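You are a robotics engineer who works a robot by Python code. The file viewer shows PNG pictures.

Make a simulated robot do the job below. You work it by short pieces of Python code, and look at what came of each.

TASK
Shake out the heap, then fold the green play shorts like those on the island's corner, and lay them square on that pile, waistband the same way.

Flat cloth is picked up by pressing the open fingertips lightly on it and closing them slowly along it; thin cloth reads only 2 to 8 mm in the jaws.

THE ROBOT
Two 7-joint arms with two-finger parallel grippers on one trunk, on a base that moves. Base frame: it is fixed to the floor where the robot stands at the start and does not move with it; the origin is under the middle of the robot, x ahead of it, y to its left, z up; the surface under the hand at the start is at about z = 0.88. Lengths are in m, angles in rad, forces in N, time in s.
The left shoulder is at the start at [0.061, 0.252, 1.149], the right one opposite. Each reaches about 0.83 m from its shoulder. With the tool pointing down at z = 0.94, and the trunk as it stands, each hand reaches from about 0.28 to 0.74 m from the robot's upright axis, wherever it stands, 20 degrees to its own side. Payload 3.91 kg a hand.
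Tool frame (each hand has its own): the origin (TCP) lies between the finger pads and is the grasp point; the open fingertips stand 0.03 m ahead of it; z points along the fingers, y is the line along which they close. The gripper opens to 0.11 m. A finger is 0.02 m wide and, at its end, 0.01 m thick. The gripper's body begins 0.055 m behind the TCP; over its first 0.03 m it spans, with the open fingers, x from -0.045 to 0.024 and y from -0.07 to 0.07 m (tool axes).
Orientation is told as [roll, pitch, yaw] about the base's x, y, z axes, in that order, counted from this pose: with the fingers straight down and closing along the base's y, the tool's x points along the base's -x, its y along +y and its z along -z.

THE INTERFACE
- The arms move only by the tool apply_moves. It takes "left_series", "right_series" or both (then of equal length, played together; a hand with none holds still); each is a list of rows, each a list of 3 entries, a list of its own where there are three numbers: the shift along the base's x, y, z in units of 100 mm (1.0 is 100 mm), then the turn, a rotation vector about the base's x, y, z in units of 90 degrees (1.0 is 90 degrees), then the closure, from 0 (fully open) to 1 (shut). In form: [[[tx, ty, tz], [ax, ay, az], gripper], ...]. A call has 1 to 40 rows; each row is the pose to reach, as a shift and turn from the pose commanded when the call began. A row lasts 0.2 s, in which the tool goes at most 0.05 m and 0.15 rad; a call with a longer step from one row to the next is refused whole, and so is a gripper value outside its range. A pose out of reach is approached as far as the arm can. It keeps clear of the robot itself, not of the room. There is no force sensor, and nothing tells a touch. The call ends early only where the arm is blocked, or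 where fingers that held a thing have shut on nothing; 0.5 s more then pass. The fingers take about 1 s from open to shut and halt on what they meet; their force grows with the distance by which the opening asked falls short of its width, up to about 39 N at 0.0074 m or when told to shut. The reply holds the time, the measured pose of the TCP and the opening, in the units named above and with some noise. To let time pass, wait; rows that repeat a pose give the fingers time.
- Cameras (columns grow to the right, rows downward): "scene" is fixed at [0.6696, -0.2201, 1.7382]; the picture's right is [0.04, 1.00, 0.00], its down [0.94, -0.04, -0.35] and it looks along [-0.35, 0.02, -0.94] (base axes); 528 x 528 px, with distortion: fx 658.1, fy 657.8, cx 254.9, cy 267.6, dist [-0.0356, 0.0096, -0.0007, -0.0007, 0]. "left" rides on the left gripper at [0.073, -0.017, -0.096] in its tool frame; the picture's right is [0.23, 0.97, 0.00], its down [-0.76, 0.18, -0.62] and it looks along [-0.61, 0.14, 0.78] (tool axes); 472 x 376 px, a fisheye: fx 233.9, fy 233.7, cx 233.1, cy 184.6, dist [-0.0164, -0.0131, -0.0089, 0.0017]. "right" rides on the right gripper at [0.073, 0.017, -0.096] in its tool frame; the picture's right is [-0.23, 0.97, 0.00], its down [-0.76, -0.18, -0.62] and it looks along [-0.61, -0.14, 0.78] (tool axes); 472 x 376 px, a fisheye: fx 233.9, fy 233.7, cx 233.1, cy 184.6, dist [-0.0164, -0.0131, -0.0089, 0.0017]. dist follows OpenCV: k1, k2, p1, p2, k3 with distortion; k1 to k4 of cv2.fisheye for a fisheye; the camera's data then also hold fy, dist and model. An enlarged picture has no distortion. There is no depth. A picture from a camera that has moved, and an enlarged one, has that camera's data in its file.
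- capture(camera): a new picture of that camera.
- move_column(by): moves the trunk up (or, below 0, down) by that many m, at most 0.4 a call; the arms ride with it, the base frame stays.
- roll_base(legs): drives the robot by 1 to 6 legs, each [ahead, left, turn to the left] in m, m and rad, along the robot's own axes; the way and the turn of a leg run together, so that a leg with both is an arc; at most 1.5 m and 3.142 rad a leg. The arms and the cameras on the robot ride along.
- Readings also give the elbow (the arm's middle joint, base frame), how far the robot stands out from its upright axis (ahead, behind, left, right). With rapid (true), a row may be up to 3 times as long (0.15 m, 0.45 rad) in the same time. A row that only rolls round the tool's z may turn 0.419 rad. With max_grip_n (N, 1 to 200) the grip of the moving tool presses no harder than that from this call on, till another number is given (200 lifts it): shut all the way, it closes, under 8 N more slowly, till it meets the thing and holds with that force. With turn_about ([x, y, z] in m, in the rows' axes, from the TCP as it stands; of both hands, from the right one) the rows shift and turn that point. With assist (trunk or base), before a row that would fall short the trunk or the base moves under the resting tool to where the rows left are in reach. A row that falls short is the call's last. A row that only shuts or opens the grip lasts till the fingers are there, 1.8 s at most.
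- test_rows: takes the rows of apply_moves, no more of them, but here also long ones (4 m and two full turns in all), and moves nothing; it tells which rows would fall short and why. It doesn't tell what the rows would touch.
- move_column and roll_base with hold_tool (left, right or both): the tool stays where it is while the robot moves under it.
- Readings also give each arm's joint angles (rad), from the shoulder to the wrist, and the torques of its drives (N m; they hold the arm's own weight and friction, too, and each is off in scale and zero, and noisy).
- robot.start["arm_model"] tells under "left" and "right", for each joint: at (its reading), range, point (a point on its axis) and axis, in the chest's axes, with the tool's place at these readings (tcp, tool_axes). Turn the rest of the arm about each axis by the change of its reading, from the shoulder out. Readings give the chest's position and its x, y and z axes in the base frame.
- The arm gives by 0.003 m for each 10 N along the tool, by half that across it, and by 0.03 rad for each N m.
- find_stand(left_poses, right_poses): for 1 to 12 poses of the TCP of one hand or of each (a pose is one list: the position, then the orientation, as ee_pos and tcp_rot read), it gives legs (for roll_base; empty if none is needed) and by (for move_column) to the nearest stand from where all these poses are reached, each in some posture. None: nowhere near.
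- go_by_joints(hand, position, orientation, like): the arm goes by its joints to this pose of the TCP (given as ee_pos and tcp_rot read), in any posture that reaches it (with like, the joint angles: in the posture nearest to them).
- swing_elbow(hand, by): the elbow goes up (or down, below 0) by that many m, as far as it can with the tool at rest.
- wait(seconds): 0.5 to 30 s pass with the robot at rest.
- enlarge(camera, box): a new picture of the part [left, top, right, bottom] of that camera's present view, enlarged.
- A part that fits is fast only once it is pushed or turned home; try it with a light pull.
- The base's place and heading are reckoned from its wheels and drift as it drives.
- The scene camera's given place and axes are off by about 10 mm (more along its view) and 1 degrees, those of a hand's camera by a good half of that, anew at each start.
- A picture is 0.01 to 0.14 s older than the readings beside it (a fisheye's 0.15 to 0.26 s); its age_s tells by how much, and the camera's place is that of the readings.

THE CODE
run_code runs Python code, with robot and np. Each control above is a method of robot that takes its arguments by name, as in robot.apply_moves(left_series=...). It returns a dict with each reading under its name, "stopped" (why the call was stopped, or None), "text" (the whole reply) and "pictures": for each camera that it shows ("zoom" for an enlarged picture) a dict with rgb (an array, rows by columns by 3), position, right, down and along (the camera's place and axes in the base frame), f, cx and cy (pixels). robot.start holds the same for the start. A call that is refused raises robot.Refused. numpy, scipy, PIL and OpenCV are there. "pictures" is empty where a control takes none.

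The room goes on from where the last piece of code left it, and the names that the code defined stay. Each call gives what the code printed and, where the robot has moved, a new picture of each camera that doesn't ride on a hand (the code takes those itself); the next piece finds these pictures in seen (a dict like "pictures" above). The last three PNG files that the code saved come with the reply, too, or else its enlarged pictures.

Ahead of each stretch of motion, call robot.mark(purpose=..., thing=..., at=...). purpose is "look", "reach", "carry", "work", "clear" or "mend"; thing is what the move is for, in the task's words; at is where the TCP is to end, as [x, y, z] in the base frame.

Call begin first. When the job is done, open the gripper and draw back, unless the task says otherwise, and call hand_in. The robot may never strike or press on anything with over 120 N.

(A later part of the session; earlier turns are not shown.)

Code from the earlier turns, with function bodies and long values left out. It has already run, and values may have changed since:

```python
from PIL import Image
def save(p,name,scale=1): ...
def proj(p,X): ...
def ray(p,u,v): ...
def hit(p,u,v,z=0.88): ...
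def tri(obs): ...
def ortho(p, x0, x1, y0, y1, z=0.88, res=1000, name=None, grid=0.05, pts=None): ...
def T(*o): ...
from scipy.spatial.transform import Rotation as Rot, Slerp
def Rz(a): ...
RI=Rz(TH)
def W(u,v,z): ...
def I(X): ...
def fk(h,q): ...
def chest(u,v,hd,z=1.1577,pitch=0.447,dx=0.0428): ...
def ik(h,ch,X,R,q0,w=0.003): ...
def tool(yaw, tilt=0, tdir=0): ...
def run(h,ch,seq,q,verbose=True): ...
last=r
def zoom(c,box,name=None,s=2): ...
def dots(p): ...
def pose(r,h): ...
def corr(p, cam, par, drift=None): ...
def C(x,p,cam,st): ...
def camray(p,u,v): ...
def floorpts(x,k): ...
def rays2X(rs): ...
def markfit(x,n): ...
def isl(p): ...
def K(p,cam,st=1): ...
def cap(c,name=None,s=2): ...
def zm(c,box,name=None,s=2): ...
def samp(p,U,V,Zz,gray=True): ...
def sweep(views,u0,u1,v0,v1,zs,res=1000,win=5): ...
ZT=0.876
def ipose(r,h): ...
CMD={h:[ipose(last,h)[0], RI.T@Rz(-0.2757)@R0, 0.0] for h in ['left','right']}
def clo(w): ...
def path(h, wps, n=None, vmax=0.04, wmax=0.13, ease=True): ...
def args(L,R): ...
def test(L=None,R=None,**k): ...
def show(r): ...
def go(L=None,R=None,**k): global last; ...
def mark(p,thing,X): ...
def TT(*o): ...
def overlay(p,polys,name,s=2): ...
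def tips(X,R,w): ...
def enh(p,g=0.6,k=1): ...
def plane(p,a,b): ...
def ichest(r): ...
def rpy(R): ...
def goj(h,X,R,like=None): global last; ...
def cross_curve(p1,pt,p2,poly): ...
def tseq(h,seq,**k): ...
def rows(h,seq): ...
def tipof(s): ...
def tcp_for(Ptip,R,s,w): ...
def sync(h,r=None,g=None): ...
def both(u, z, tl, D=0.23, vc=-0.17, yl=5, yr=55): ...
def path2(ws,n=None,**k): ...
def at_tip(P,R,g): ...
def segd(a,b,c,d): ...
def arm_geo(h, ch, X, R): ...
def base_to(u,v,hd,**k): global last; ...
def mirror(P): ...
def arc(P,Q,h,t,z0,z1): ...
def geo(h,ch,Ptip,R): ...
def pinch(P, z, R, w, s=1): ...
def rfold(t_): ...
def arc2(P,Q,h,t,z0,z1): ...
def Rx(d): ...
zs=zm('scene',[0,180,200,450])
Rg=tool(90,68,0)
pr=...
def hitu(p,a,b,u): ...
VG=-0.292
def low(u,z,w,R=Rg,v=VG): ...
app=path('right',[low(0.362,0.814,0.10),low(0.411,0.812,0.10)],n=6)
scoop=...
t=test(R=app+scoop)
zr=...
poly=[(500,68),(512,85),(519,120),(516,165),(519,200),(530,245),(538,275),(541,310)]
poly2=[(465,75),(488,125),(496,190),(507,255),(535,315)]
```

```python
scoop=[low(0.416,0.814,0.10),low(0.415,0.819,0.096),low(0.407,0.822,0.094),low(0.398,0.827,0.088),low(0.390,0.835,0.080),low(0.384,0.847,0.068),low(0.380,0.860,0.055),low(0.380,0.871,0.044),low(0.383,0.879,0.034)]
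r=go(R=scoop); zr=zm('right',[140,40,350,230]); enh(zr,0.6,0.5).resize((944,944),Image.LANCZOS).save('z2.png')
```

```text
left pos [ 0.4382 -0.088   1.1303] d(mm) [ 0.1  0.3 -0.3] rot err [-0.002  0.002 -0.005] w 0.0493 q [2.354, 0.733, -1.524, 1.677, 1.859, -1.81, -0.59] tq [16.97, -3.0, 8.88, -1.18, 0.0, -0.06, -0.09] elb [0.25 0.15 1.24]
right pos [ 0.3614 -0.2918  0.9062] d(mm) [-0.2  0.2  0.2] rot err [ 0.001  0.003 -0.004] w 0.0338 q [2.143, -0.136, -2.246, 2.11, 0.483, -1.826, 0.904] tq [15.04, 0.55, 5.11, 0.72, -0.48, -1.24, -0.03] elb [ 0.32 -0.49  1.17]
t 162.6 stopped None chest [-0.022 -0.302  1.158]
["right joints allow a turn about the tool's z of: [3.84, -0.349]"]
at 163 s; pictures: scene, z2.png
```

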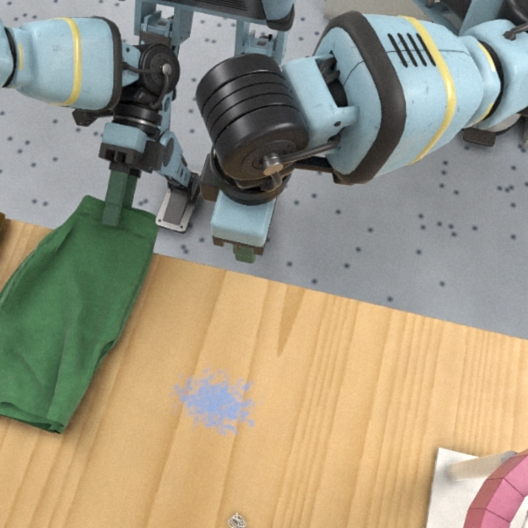

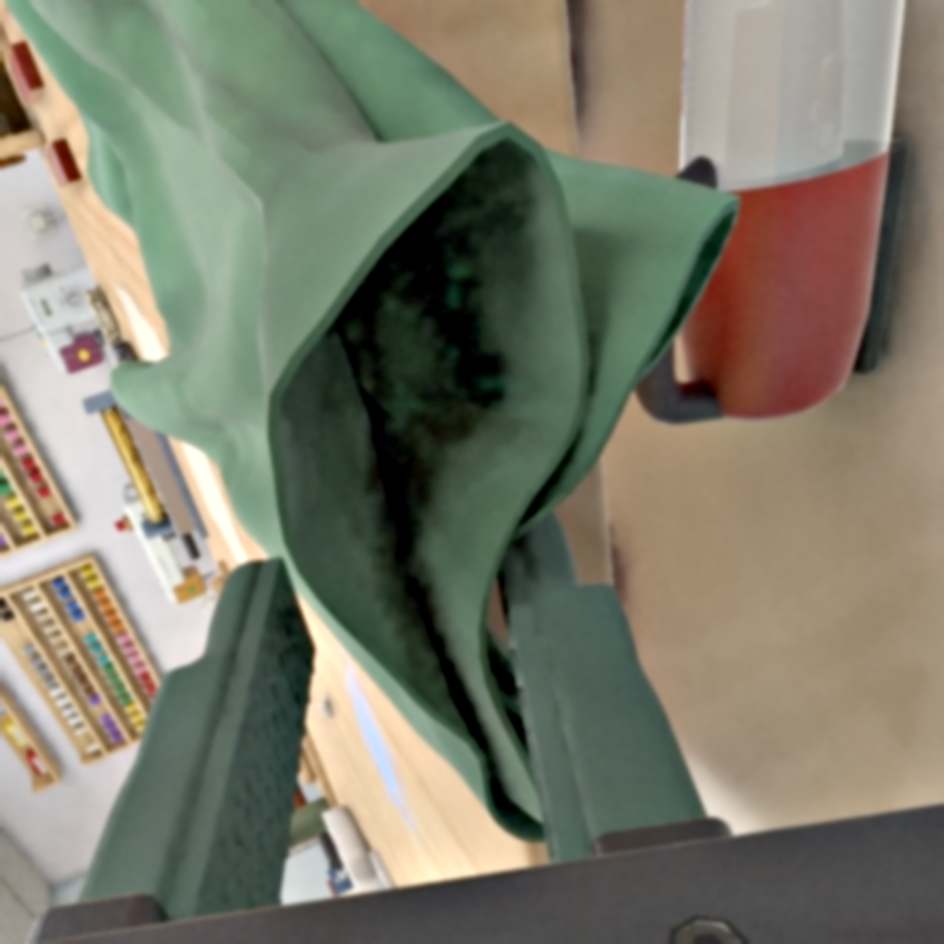

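```python
cl=[low(0.386,0.880,0.024),low(0.388,0.880,0.014),low(0.389,0.880,0.006)]; cl.append((cl[-1][0],cl[-1][1],1.0)); cl.append(cl[-1])
r=go(R=cl); zr=zm('right',[140,40,350,230]); enh(zr,0.6,0.5).resize((944,944),Image.LANCZOS).save('z2.png'); zs=zm('scene',[0,160,200,450]); enh(zs,0.75,0.7).resize((1056,1056),Image.LANCZOS).save('z1.png')
```

```text
left pos [ 0.4382 -0.088   1.1303] d(mm) [ 0.1  0.3 -0.3] rot err [-0.002  0.002 -0.005] w 0.0493 q [2.354, 0.733, -1.524, 1.677, 1.859, -1.81, -0.59] tq [16.86, -3.08, 8.91, -0.9, -0.01, 0.0, -0.11] elb [0.25 0.15 1.24]
right pos [ 0.3622 -0.2911  0.8945] d(mm) [-0.1  0.9  0.5] rot err [ 0.003  0.003 -0.004] w 0.005 q [2.115, -0.143, -2.269, 2.084, 0.463, -1.82, 0.911] tq [14.91, 0.45, 4.69, 0.51, -0.48, -1.03, -0.05] elb [ 0.32 -0.49  1.16]
t 164.2 stopped None chest [-0.022 -0.302  1.158]
["right joints allow a turn about the tool's z of: [3.84, -0.349]"]
at 164 s; pictures: scene, z2.png, z1.png
```

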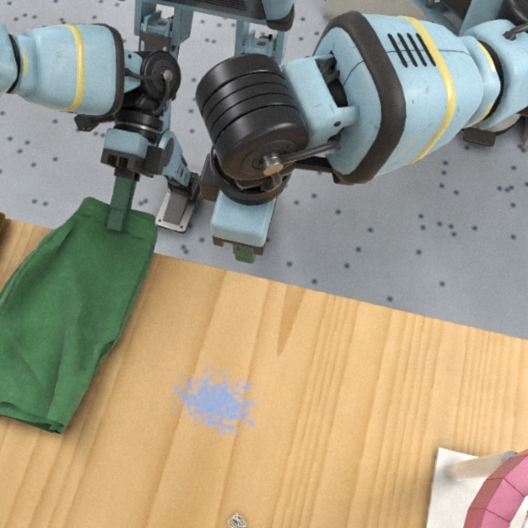

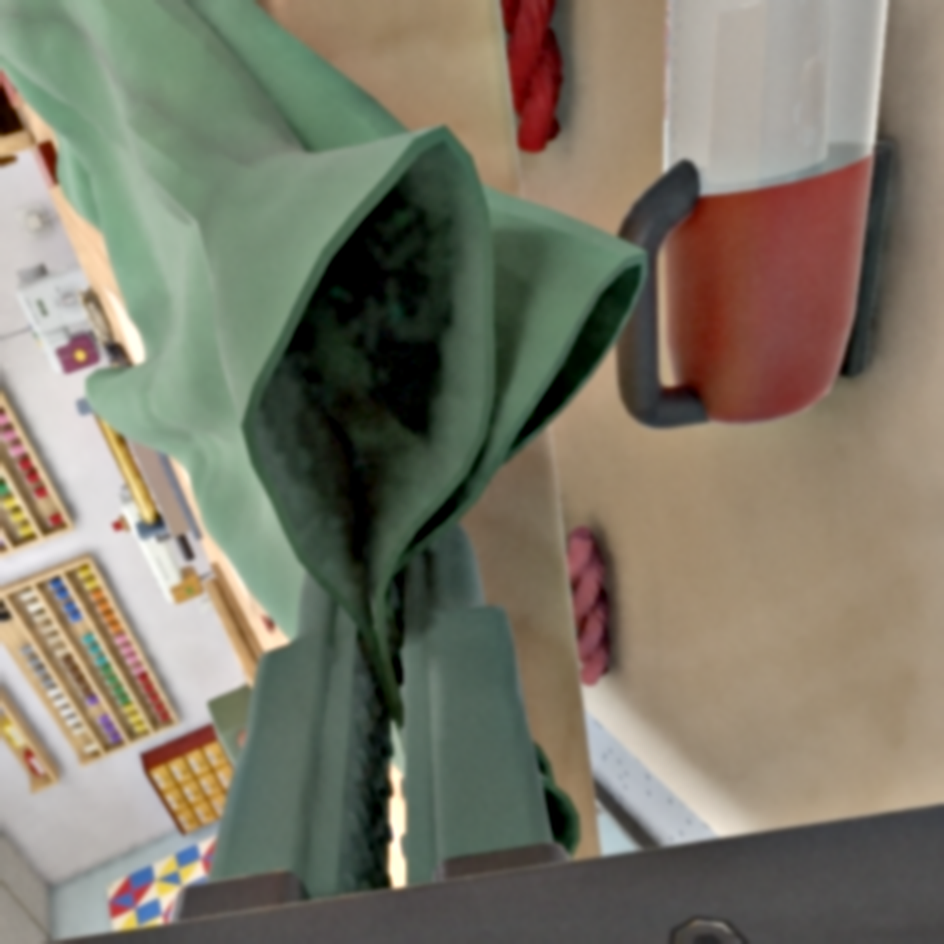

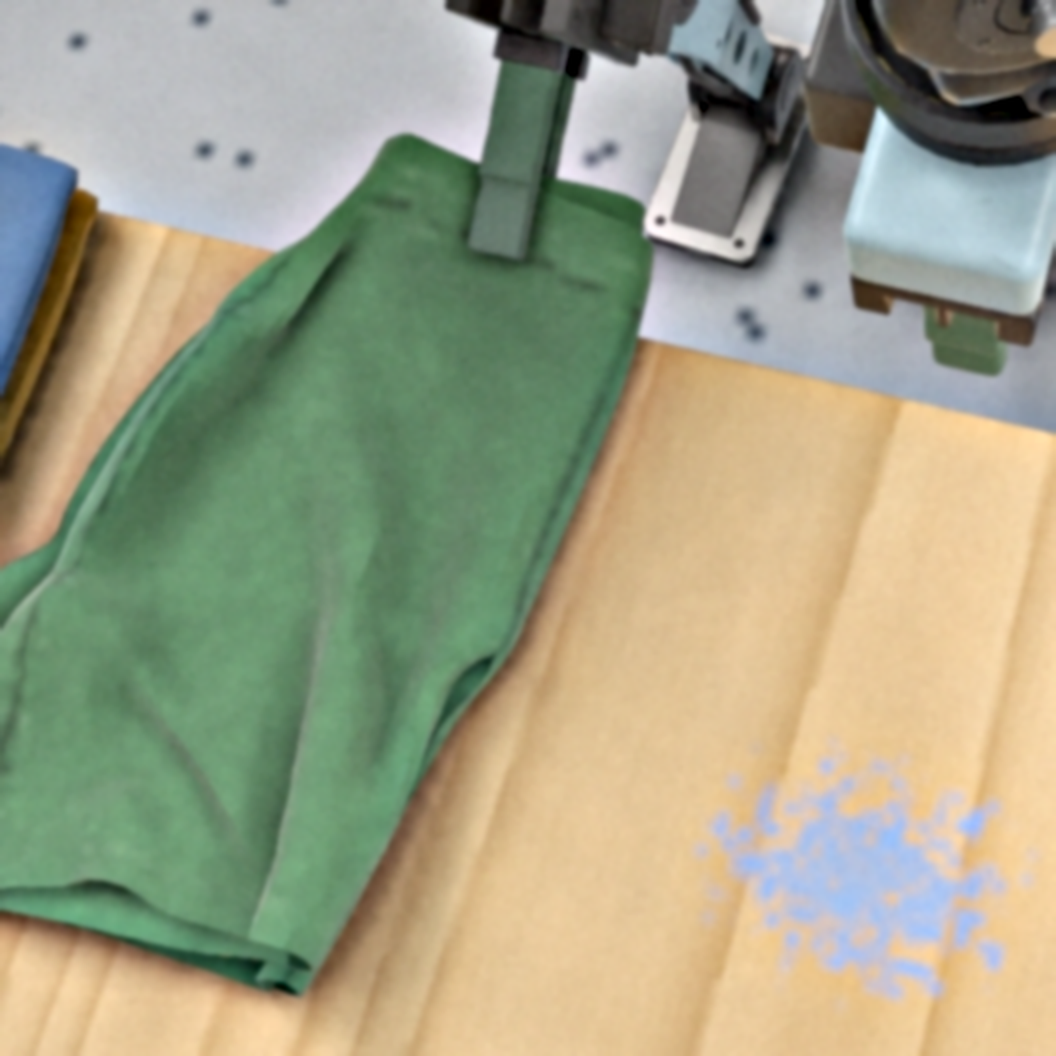

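```python
dr=[at_tip((0.365,VG,0.915),tool(90,58,0),1),at_tip((0.342,VG,0.985),tool(90,38,0),1),at_tip((0.335,VG,1.045),tool(90,22,0),1)]
Rr=path('right',dr,n=14)
def farc(a,r=0.152,c=(0.385,0.893)): return (c[0]+r*np.cos(np.radians(a)),VG,c[1]+r*np.sin(np.radians(a)))
fw=[at_tip(farc(a),tool(90,tl,0),1) for a,tl in [(90,5),(60,-12),(30,-25),(3,-32)]]
Ll=path('left',[((0.43,-0.11,1.03),tool(-90),clo(0.095))],n=14)
t=test(L=Ll,R=Rr+fw)
if 'every row' in t['text'] or 'row 1,' not in t['text']:
    t2=test(L=Ll,R=Rr)
    if 'every row' in t2['text']:
        mark('work','green play shorts: fold the waist over the legs',Rr[-1][0])
        r=go(L=Ll,R=Rr); pl=cap('left','left.png'); pr=cap('right','right.png'); zs=zm('scene',[0,160,200,450]); enh(zs,0.75,0.7).resize((1056,1056),Image.LANCZOS).save('z1.png')
```

```text
right hand would fall short: row 17, 18 (row 17: the arm is stretched; short by 0.029 m and 0.07 rad; no clear posture reaches the last pose from here; it does with the base 0.2 m ahead and 0.0 to the left; with assist the robot looks for a place from which the rows are in reach)
every row is in reach
left pos [ 0.4296 -0.1096  1.0297] d(mm) [-0.4  0.4 -0.3] rot err [ 0.     0.004 -0.003] w 0.0945 q [2.199, 0.744, -1.597, 1.819, 1.728, -1.634, -0.482] tq [17.02, -1.79, 8.88, -0.49, 0.06, -0.02, -0.12] elb [0.26 0.15 1.2 ]
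right pos [ 0.3239 -0.2916  1.0735] d(mm) [0.1 0.4 0.7] rot err [0.002 0.004 0.   ] w 0.005 q [2.351, 0.201, -1.538, 2.051, 1.539, -1.607, 0.267] tq [15.45, 0.54, 6.1, -3.71, -0.13, -0.42, -0.12] elb [ 0.3  -0.6   1.26]
t 167.5 stopped None chest [-0.022 -0.302  1.158]
["left joints allow a turn about the tool's z of: [2.443, -3.491]", "right joints allow a turn about the tool's z of: [2.793, -3.142]"]
at 167 s; pictures: scene, left.png, right.png, z1.png
```

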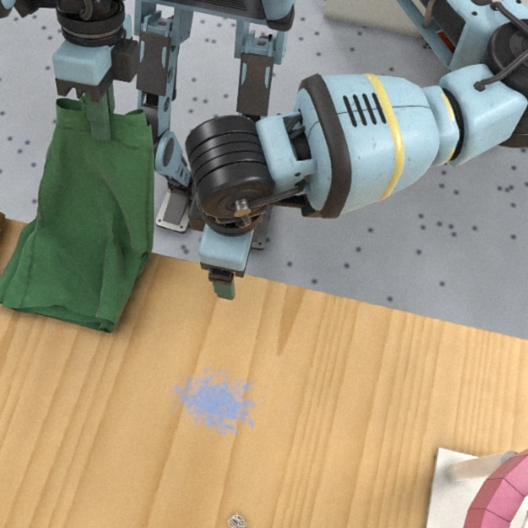

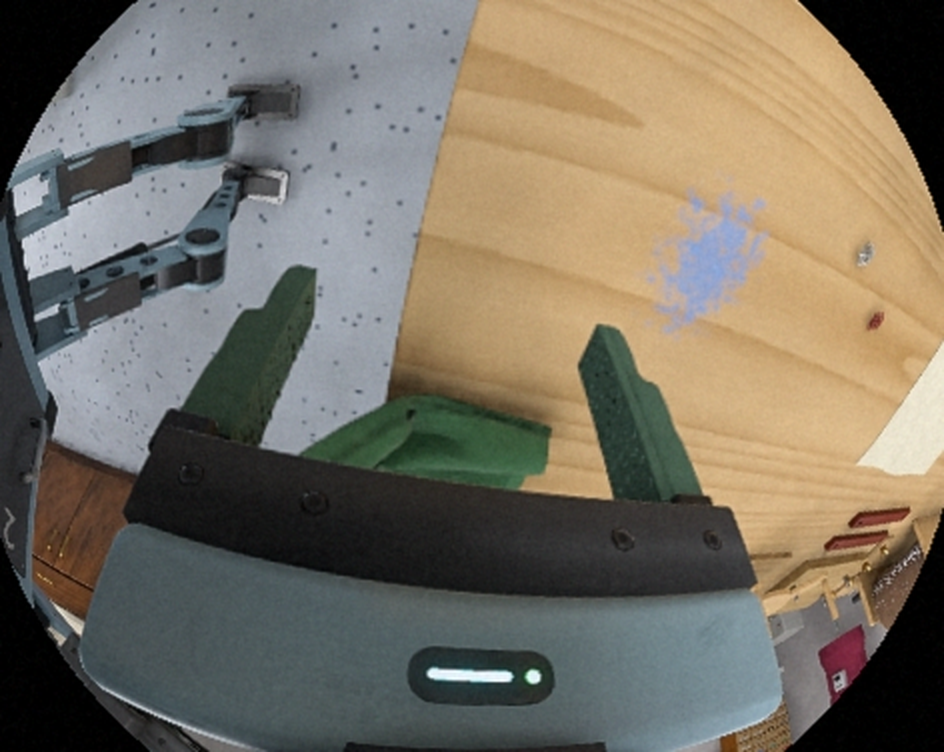

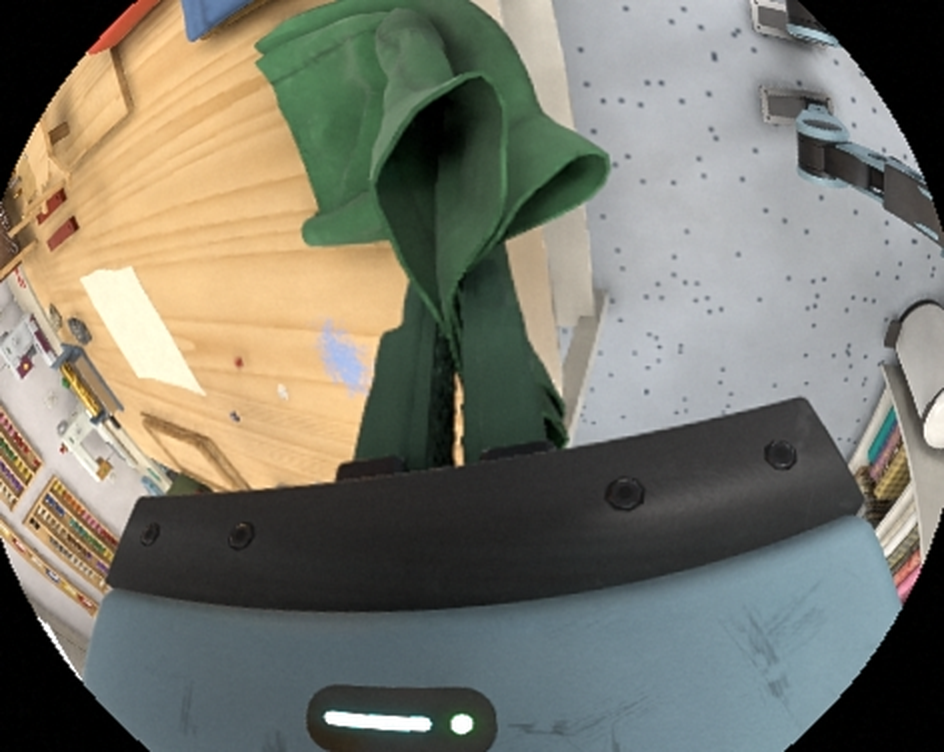

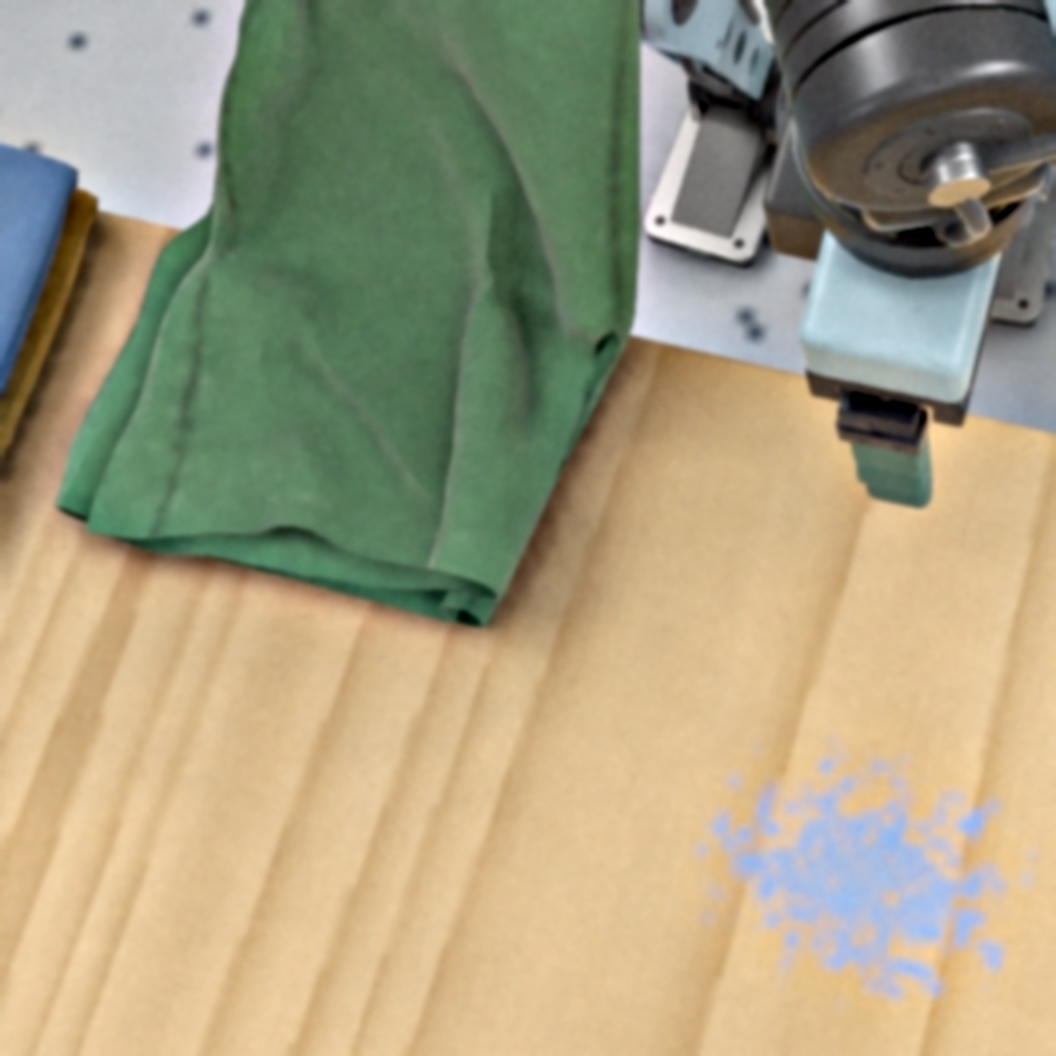

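```python
print(CMD)
ps=cap('scene','s.png')
pl=cap('left','l.png')
pr=cap('right','r.png')
```

```text
{'left': [array([ 0.43, -0.11,  1.03]), array([[-0.,  1.,  0.],
       [ 1.,  0.,  0.],
       [ 0.,  0., -1.]]), 0.13636363636363635], 'right': [array([ 0.3237618 , -0.292     ,  1.07281552]), array([[-0.        , -0.92718385,  0.37460659],
       [-1.        ,  0.        ,  0.        ],
       [-0.        , -0.37460659, -0.92718385]]), 1.0]}
at 167 s; pictures: s.png, l.png, r.png
```

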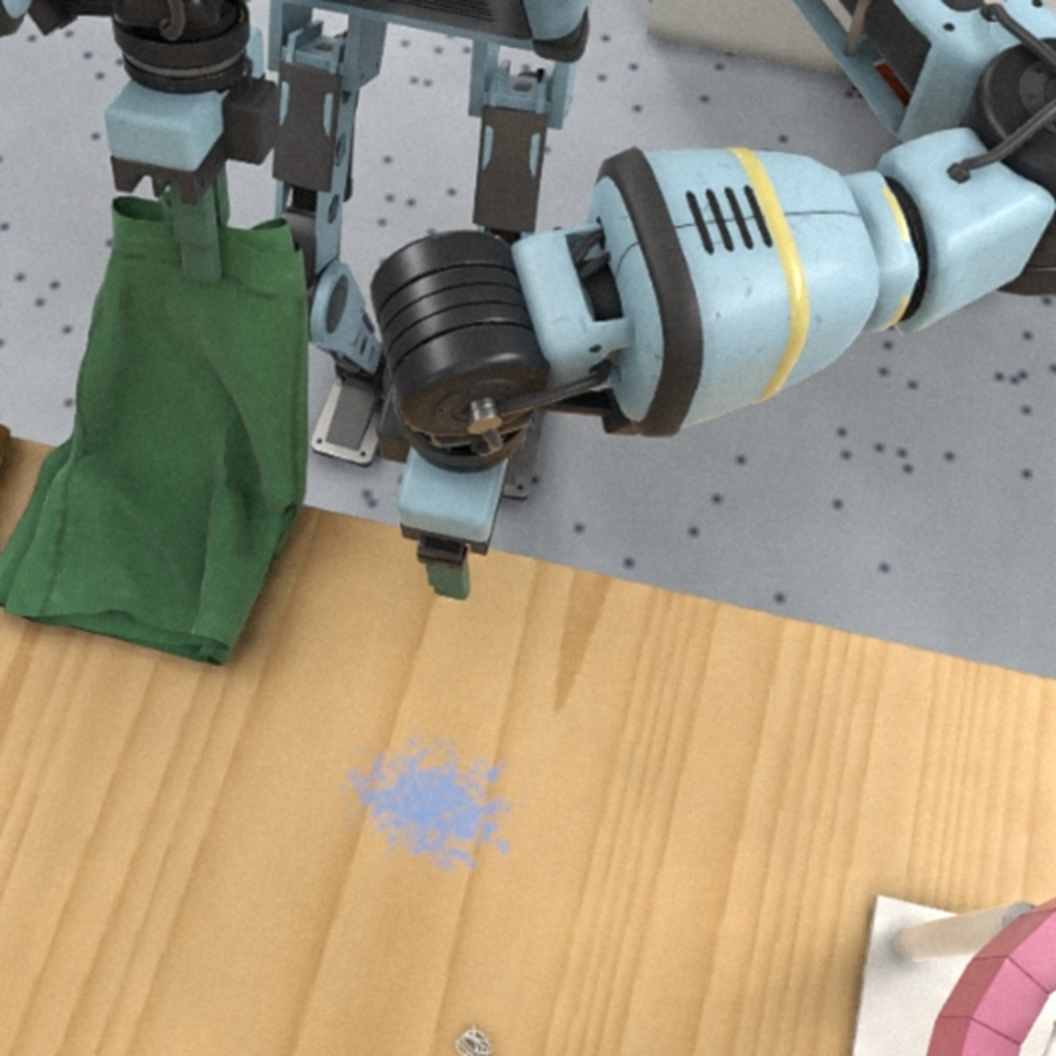

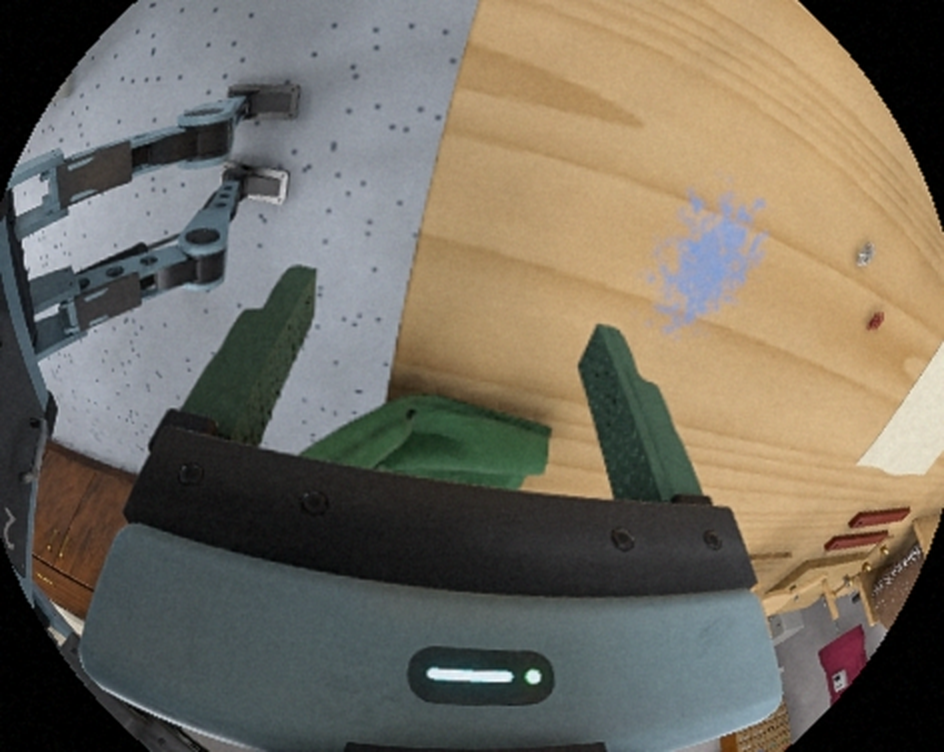

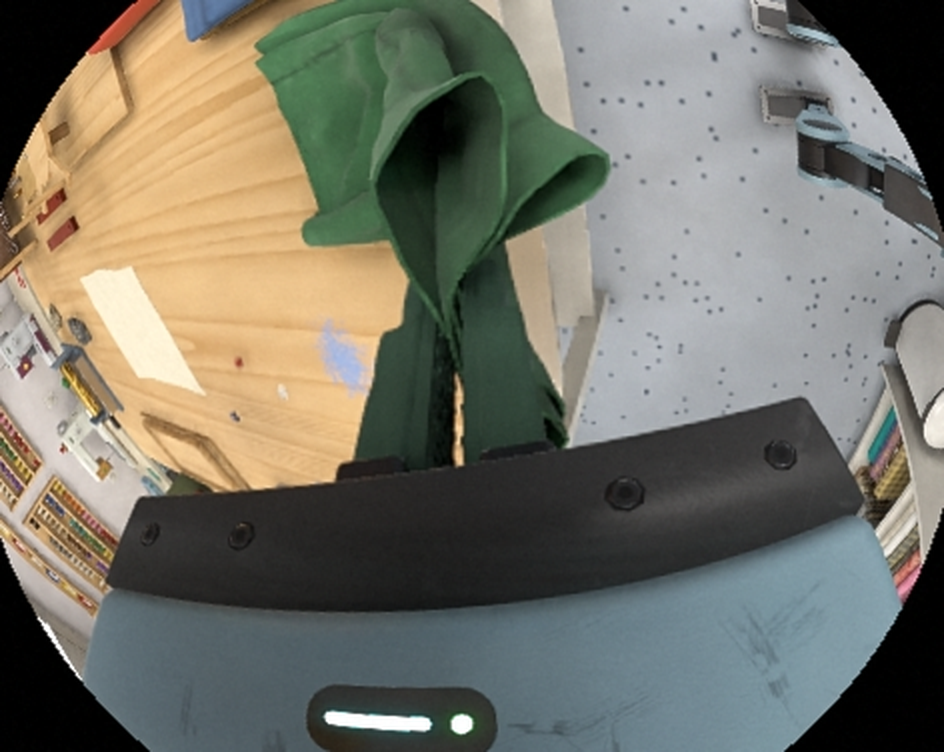

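```python
for n,(x,y) in dict(hem_outer=(10,612),hem_mid=(110,636),hem_in=(222,663),edge1=(320,510),edge2=(30,442)).items():
    print(n,np.round(hit(ps,x/2,y/2,0.882 if 'hem' in n else 0.876),3))
print('left cam')
for n,(x,y) in dict(hem_in=(551,430),edge=(392,370),edge2=(420,235)).items():
    print(n,np.round(hit(pl,x/2,y/2,0.882 if 'hem' in n else 0.876),3))
print('right cam')
for n,(x,y) in dict(hem_out=(257,47),hem_out2=(257,65),hem_in=(303,238),blue=(190,40)).items():
    print(n,np.round(hit(pr,x/2,y/2,0.882 if 'hem' in n else 0.895),3))
print(TT((ps,222,663),(pl,551,430)))
print(TT((ps,222,663),(pr,303,238)))
zs=zm('scene',[0,70,280,350],'zs.png')
zl=zm('left',[130,140,330,270],'zl.png')
zr=zm('right',[90,0,330,180],'zr.png')
print(last['text'])
```

```text
hem_outer [ 0.53  -0.405  0.882]
hem_mid [ 0.531 -0.334  0.882]
hem_in [ 0.531 -0.255  0.882]
edge1 [ 0.41  -0.223  0.876]
edge2 [ 0.407 -0.438  0.876]
left cam
hem_in [ 0.534 -0.265  0.882]
edge [ 0.408 -0.239  0.876]
edge2 [ 0.41  -0.135  0.876]
right cam
hem_out [ 0.537 -0.415  0.882]
hem_out2 [ 0.542 -0.401  0.882]
hem_in [ 0.562 -0.246  0.882]
blue [ 0.594 -0.453  0.895]
(array([ 0.5309, -0.2551,  0.8898]), [array([-0.9, -1.5]), array([ 1.3, -0.9])])
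(array([ 0.5369, -0.2526,  0.9035]), [array([-2.6,  0.6]), array([1.6, 1.4])])
t: 167.5
left_ee_pos: [0.3808, -0.2271, 1.0297]
left_tcp_rot: [-0.004, 0.0, -1.862]
left_gripper_width: 0.0945
left_joint angles: [2.199, 0.744, -1.597, 1.819, 1.728, -1.634, -0.482]
left_joint torques: [17.02, -1.79, 8.88, -0.49, 0.06, -0.02, -0.12]
left_elbow: [0.294, 0.068, 1.1961]
right_ee_pos: [0.2277, -0.3716, 1.0735]
right_tcp_rot: [-0.38, -0.002, 1.283]
right_gripper_width: 0.005
right_joint angles: [2.351, 0.201, -1.538, 2.051, 1.539, -1.607, 0.267]
right_joint torques: [15.45, 0.54, 6.1, -3.71, -0.13, -0.42, -0.12]
right_elbow: [0.123, -0.658, 1.2588]
left joints allow a turn about the tool's z of: [2.443, -3.491]
right joints allow a turn about the tool's z of: [2.793, -3.142]
trunk travel left (down, up): [-0.412, 0.102]
robot x, y, heading: [-0.148, -0.2718, -0.303]
stands out: [0.56, 0.29, 0.52, 0.35]
chest position: [-0.1071, -0.2836, 1.1581]
chest axes: [[0.8613, -0.2681, -0.4317], [0.2972, 0.9548, 0.0001], [0.4122, -0.1284, 0.902]]
at 167 s; pictures: zs.png, zl.png, zr.png
```

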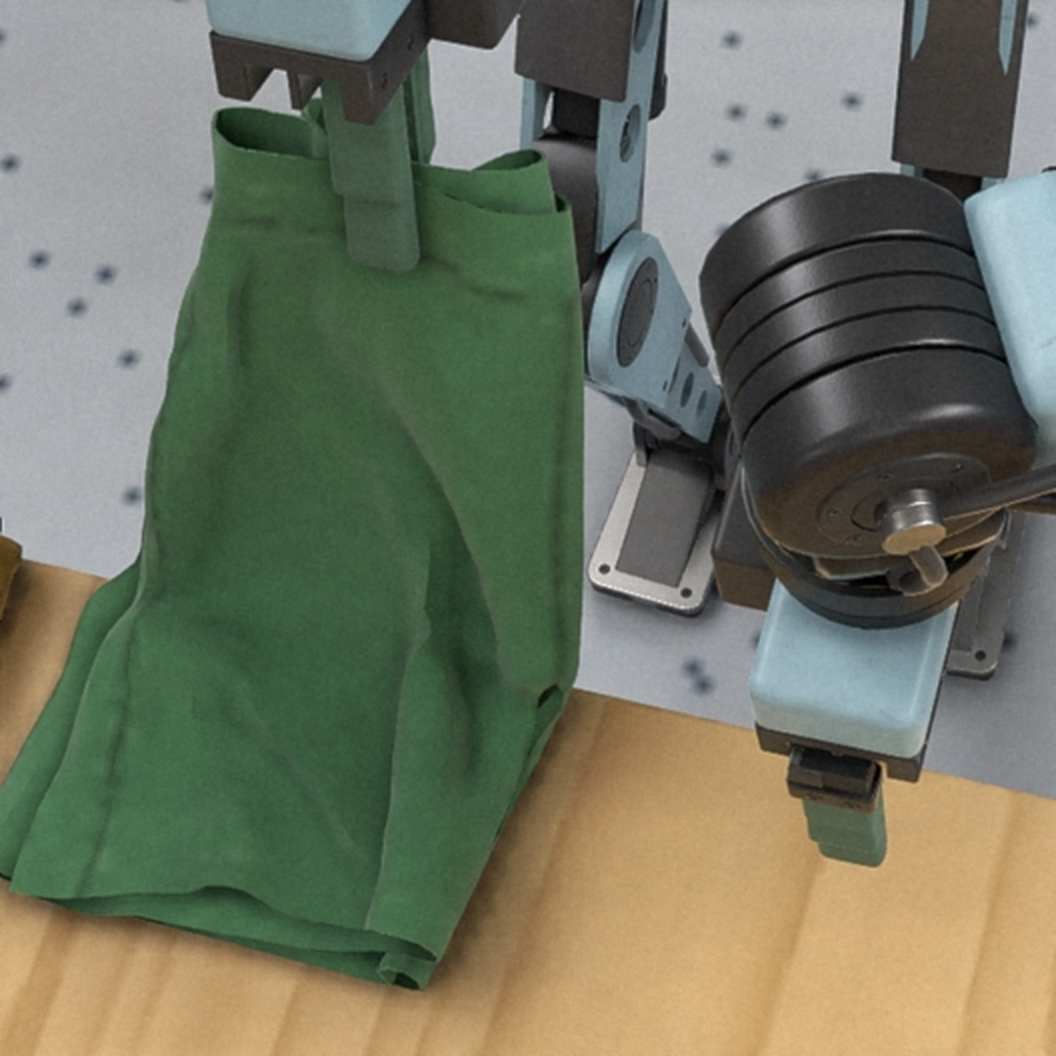

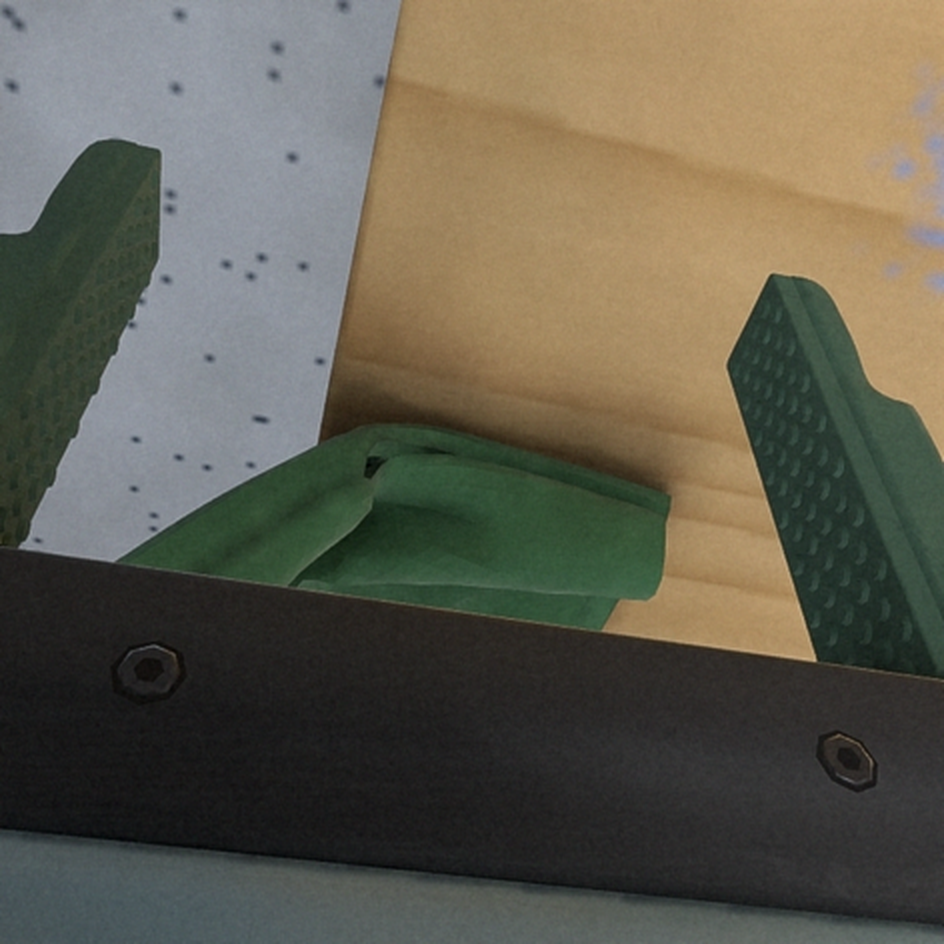

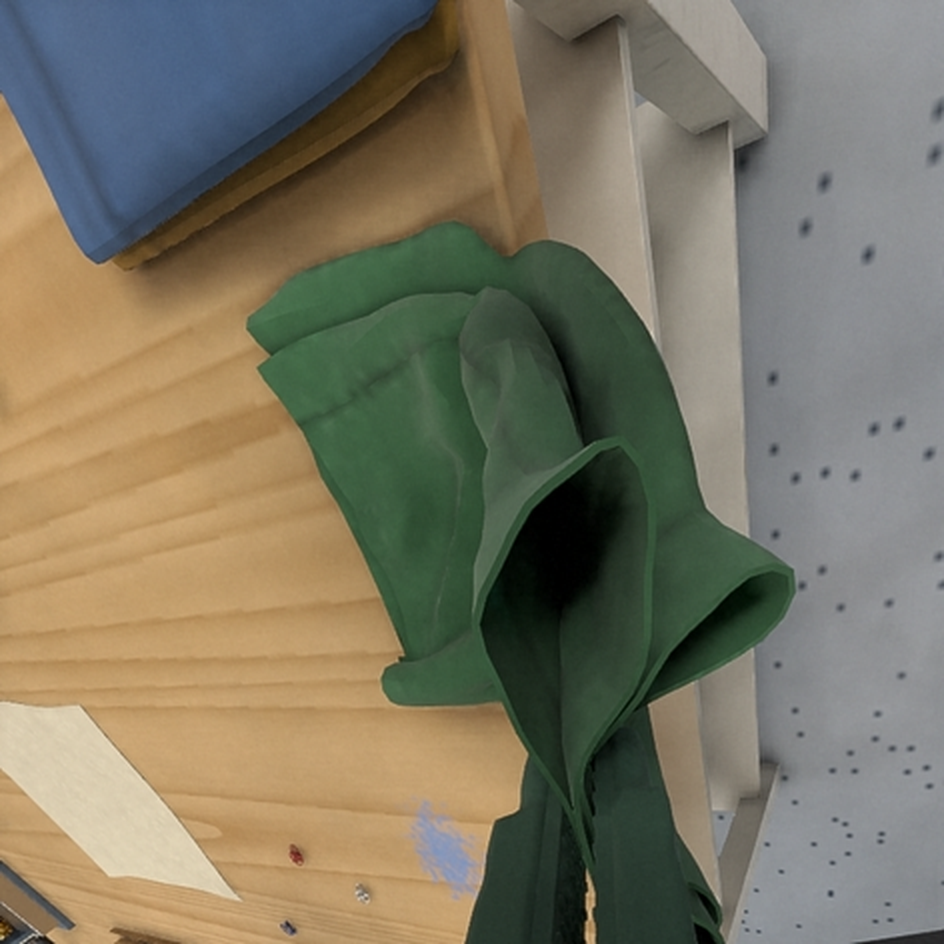

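```python
R22=tool(90,22,0)
rows=path('right',[at_tip((0.304,VG,1.043),R22,1.0)])
t=test(R=rows)
if 'every row' in t['text']:
    mark('work','green play shorts (fold waistband over the legs)',rows[-1][0])
    go(R=rows)
ps=cap('scene')
zs=zm('scene',[0,60,280,340],'zs.png')
zl=zm('left',[130,140,330,270],'zl.png')
```

```text
Traceback (most recent call last):
  File "code93", line 3, in <module>
    t=test(R=rows)
  File "code15", line 32, in test
    r=robot.test_rows(**args(L,R),**k); print(r['text']); return r
                        ~~~~^^^^^
  File "code15", line 29, in args
    if R is not None: a['right_series']=rows('right',R)
                                        ~~~~^^^^^^^^^^^
TypeError: 'list' object is not callable
at 167 s; pictures: none, as the robot has not moved
```

```python
def rows(h,seq):
    X0,Rc,_=CMD[h]
    return [[[float(a) for a in RI@(X-X0)*10],[float(a) for a in RI@Rot.from_matrix(R@Rc.T).as_rotvec()/(np.pi/2)],float(np.clip(g,0,1))] for X,R,g in seq]
R22=tool(90,22,0)
sq=path('right',[at_tip((0.304,VG,1.043),R22,1.0)])
print(rows('right',sq))
t=test(R=sq)
if 'every row' in t['text']:
    mark('work','green play shorts (fold waistband over the legs)',sq[-1][0])
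    go(R=sq)
ps=cap('scene')
zs=zm('scene',[0,60,280,340],'zs.png')
zl=zm('left',[130,140,330,270],'zl.png')
```

```text
[[[-0.14861705890457005, 0.044022378429108056, -0.010000000000001119], [1.995434462777502e-17, -2.4339390867209634e-17, 6.7800345607030326e-18], 1.0], [[-0.2972341178091401, 0.08804475685821611, -0.020000000000002238], [0.0, 0.0, 0.0], 1.0]]
every row is in reach
left pos [ 0.43   -0.1094  1.0297] d(mm) [-0.   0.6 -0.3] rot err [ 0.     0.003 -0.001] w 0.0945 q [2.197, 0.744, -1.597, 1.817, 1.728, -1.634, -0.482] tq [16.22, -2.45, 9.24, -0.17, 0.07, 0.01, -0.11] elb [0.26 0.15 1.2 ]
right pos [ 0.2926 -0.2917  1.0709] d(mm) [-0.2  0.3  0.1] rot err [0.002 0.002 0.   ] w 0.005 q [2.36, 0.18, -1.518, 2.135, 1.559, -1.623, 0.37] tq [14.21, 0.63, 5.92, -3.96, -0.16, -0.45, -0.08] elb [ 0.3  -0.59  1.26]
t 168.3 stopped None chest [-0.022 -0.302  1.158]
["right joints allow a turn about the tool's z of: [2.618, -3.316]"]
at 169 s; pictures: scene, zs.png, zl.png
```

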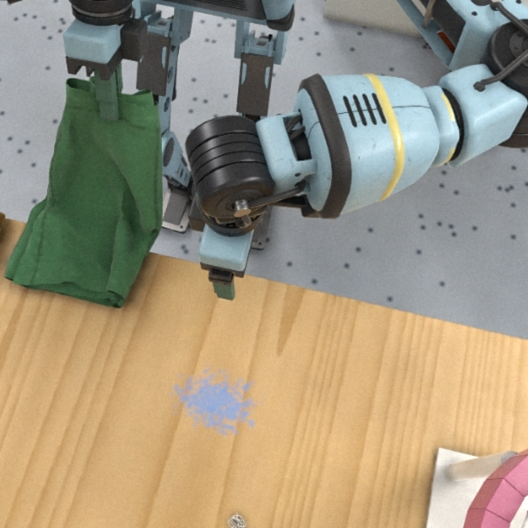

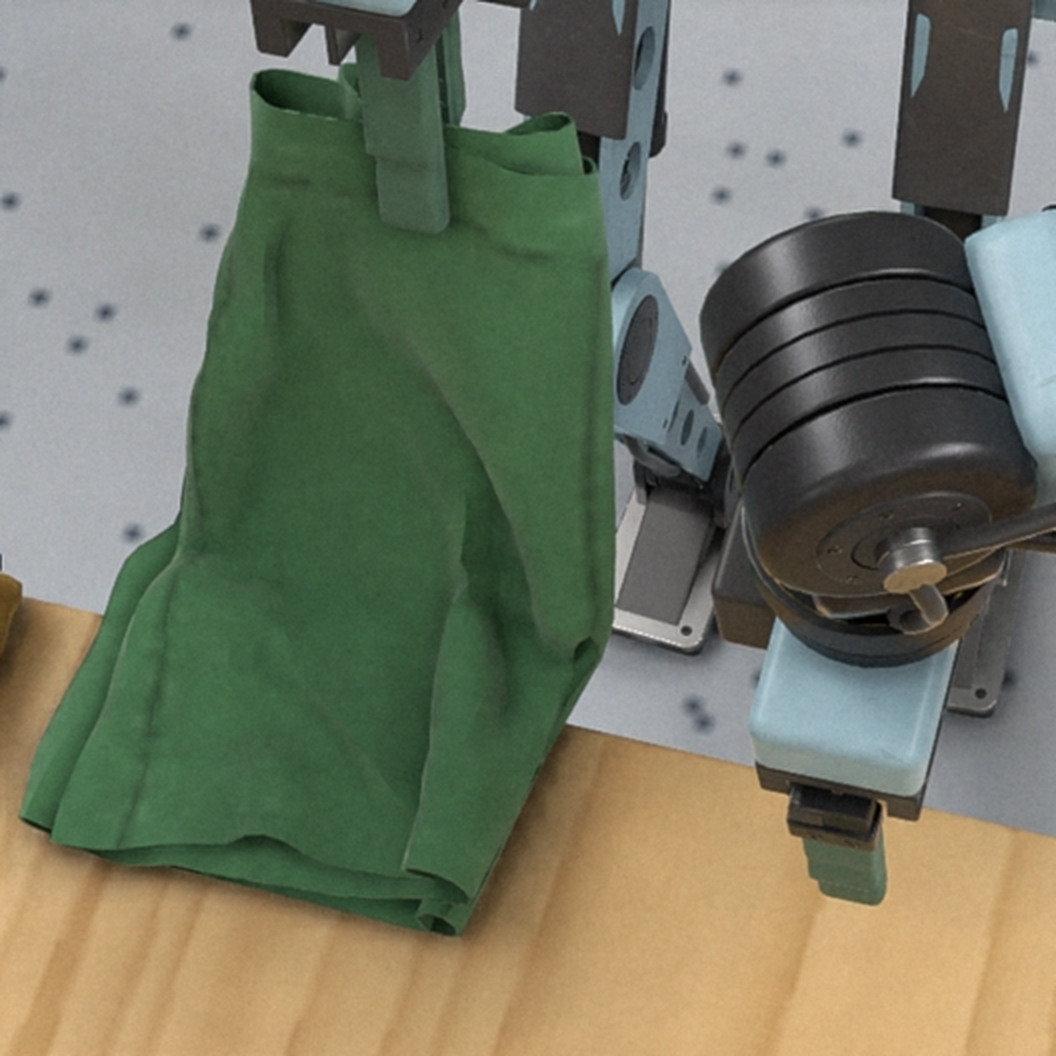

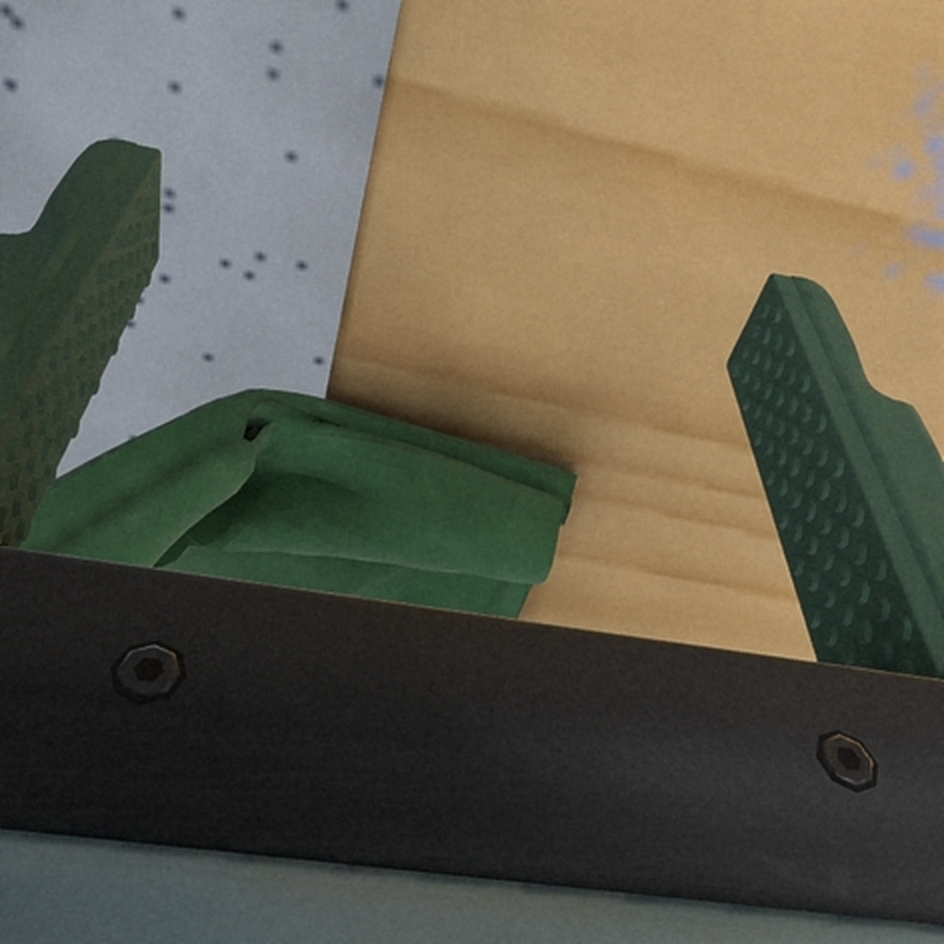

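```python
for n,(x,y) in dict(hem_outer=(22,820),hem_mid=(240,882),hem_in=(458,935)).items():
    print(n,np.round(hit(zs,x/2,y/2,0.882),3))
print(TT((zs,458,935),(zl,577,476)), TT((zs,580,652),(zl,252,432)))
wp=[at_tip((0.345,VG,1.046),tool(90,12,0),1.0),at_tip((0.385,VG,1.043),tool(90,2,0),1.0),at_tip((0.44,VG,1.025),tool(90,-8,0),1.0),at_tip((0.485,VG,0.985),tool(90,-12,0),1.0),at_tip((0.512,VG,0.94),tool(90,-12,0),1.0)]
sq=path('right',wp,vmax=0.028); print(len(sq))
test(R=sq+[at_tip((0.528,VG,0.90),tool(90,-10,0),1.0)]);
test(R=sq+[at_tip((0.528,VG,0.90),tool(90,-20,0),1.0)]);
```

```text
hem_outer [ 0.492 -0.419  0.882]
hem_mid [ 0.496 -0.334  0.882]
hem_in [ 0.497 -0.252  0.882]
(array([ 0.4972, -0.2517,  0.8894]), [array([-1.4, -2.8]), array([ 2.7, -1.8])]) (array([ 0.3909, -0.2331,  0.9138]), [array([-0.4, -3.6]), array([ 4.2, -1.6])])
12
every row is in reach
right hand would fall short: row 13 (row 13: the arm is stretched; short by 0.027 m and 0.087 rad; no clear posture reaches the last pose from here; it does with the base 0.1 m ahead and 0.0 to the left; it does with the tool turned by [-0.157, -0.506, 0.0] rad about the base axes; with assist the robot looks for a place from which the rows are in reach)
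at 169 s; pictures: scene
```

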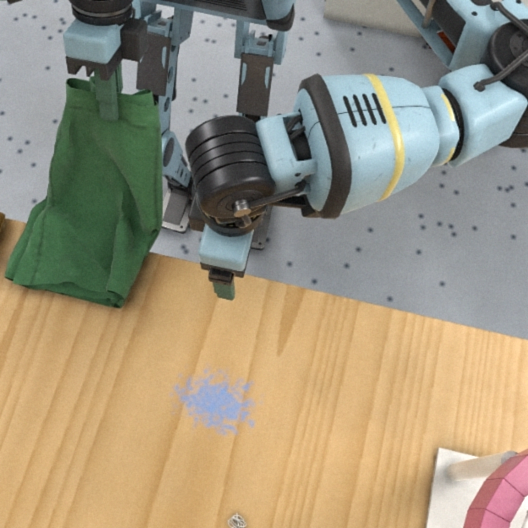

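```python
mark('work','green play shorts (fold waistband over the legs)',sq[-1][0])
go(R=sq)
zs=zm('scene',[0,130,240,370],'zs.png')
zl=zm('left',[130,140,330,270],'zl.png')
pr=cap('right','r.png')
```

```text
left pos [ 0.4299 -0.1096  1.0297] d(mm) [-0.1  0.4 -0.3] rot err [ 0.     0.003 -0.001] w 0.0945 q [2.199, 0.744, -1.597, 1.817, 1.728, -1.634, -0.482] tq [16.95, -1.53, 8.91, -0.12, 0.05, -0.03, -0.14] elb [0.26 0.15 1.2 ]
right pos [ 0.5181 -0.2915  0.9689] d(mm) [-0.1  0.5 -0.4] rot err [-0.002 -0.001  0.002] w 0.005 q [2.023, -0.126, -1.562, 0.675, 1.716, -1.728, -0.771] tq [22.29, -0.63, 4.1, 0.38, 0.22, -0.34, 0.05] elb [ 0.32 -0.49  1.15]
t 171.7 stopped None chest [-0.022 -0.302  1.158]
["right joints allow a turn about the tool's z of: [3.84, -2.094]"]
at 172 s; pictures: scene, zs.png, zl.png, r.png
```

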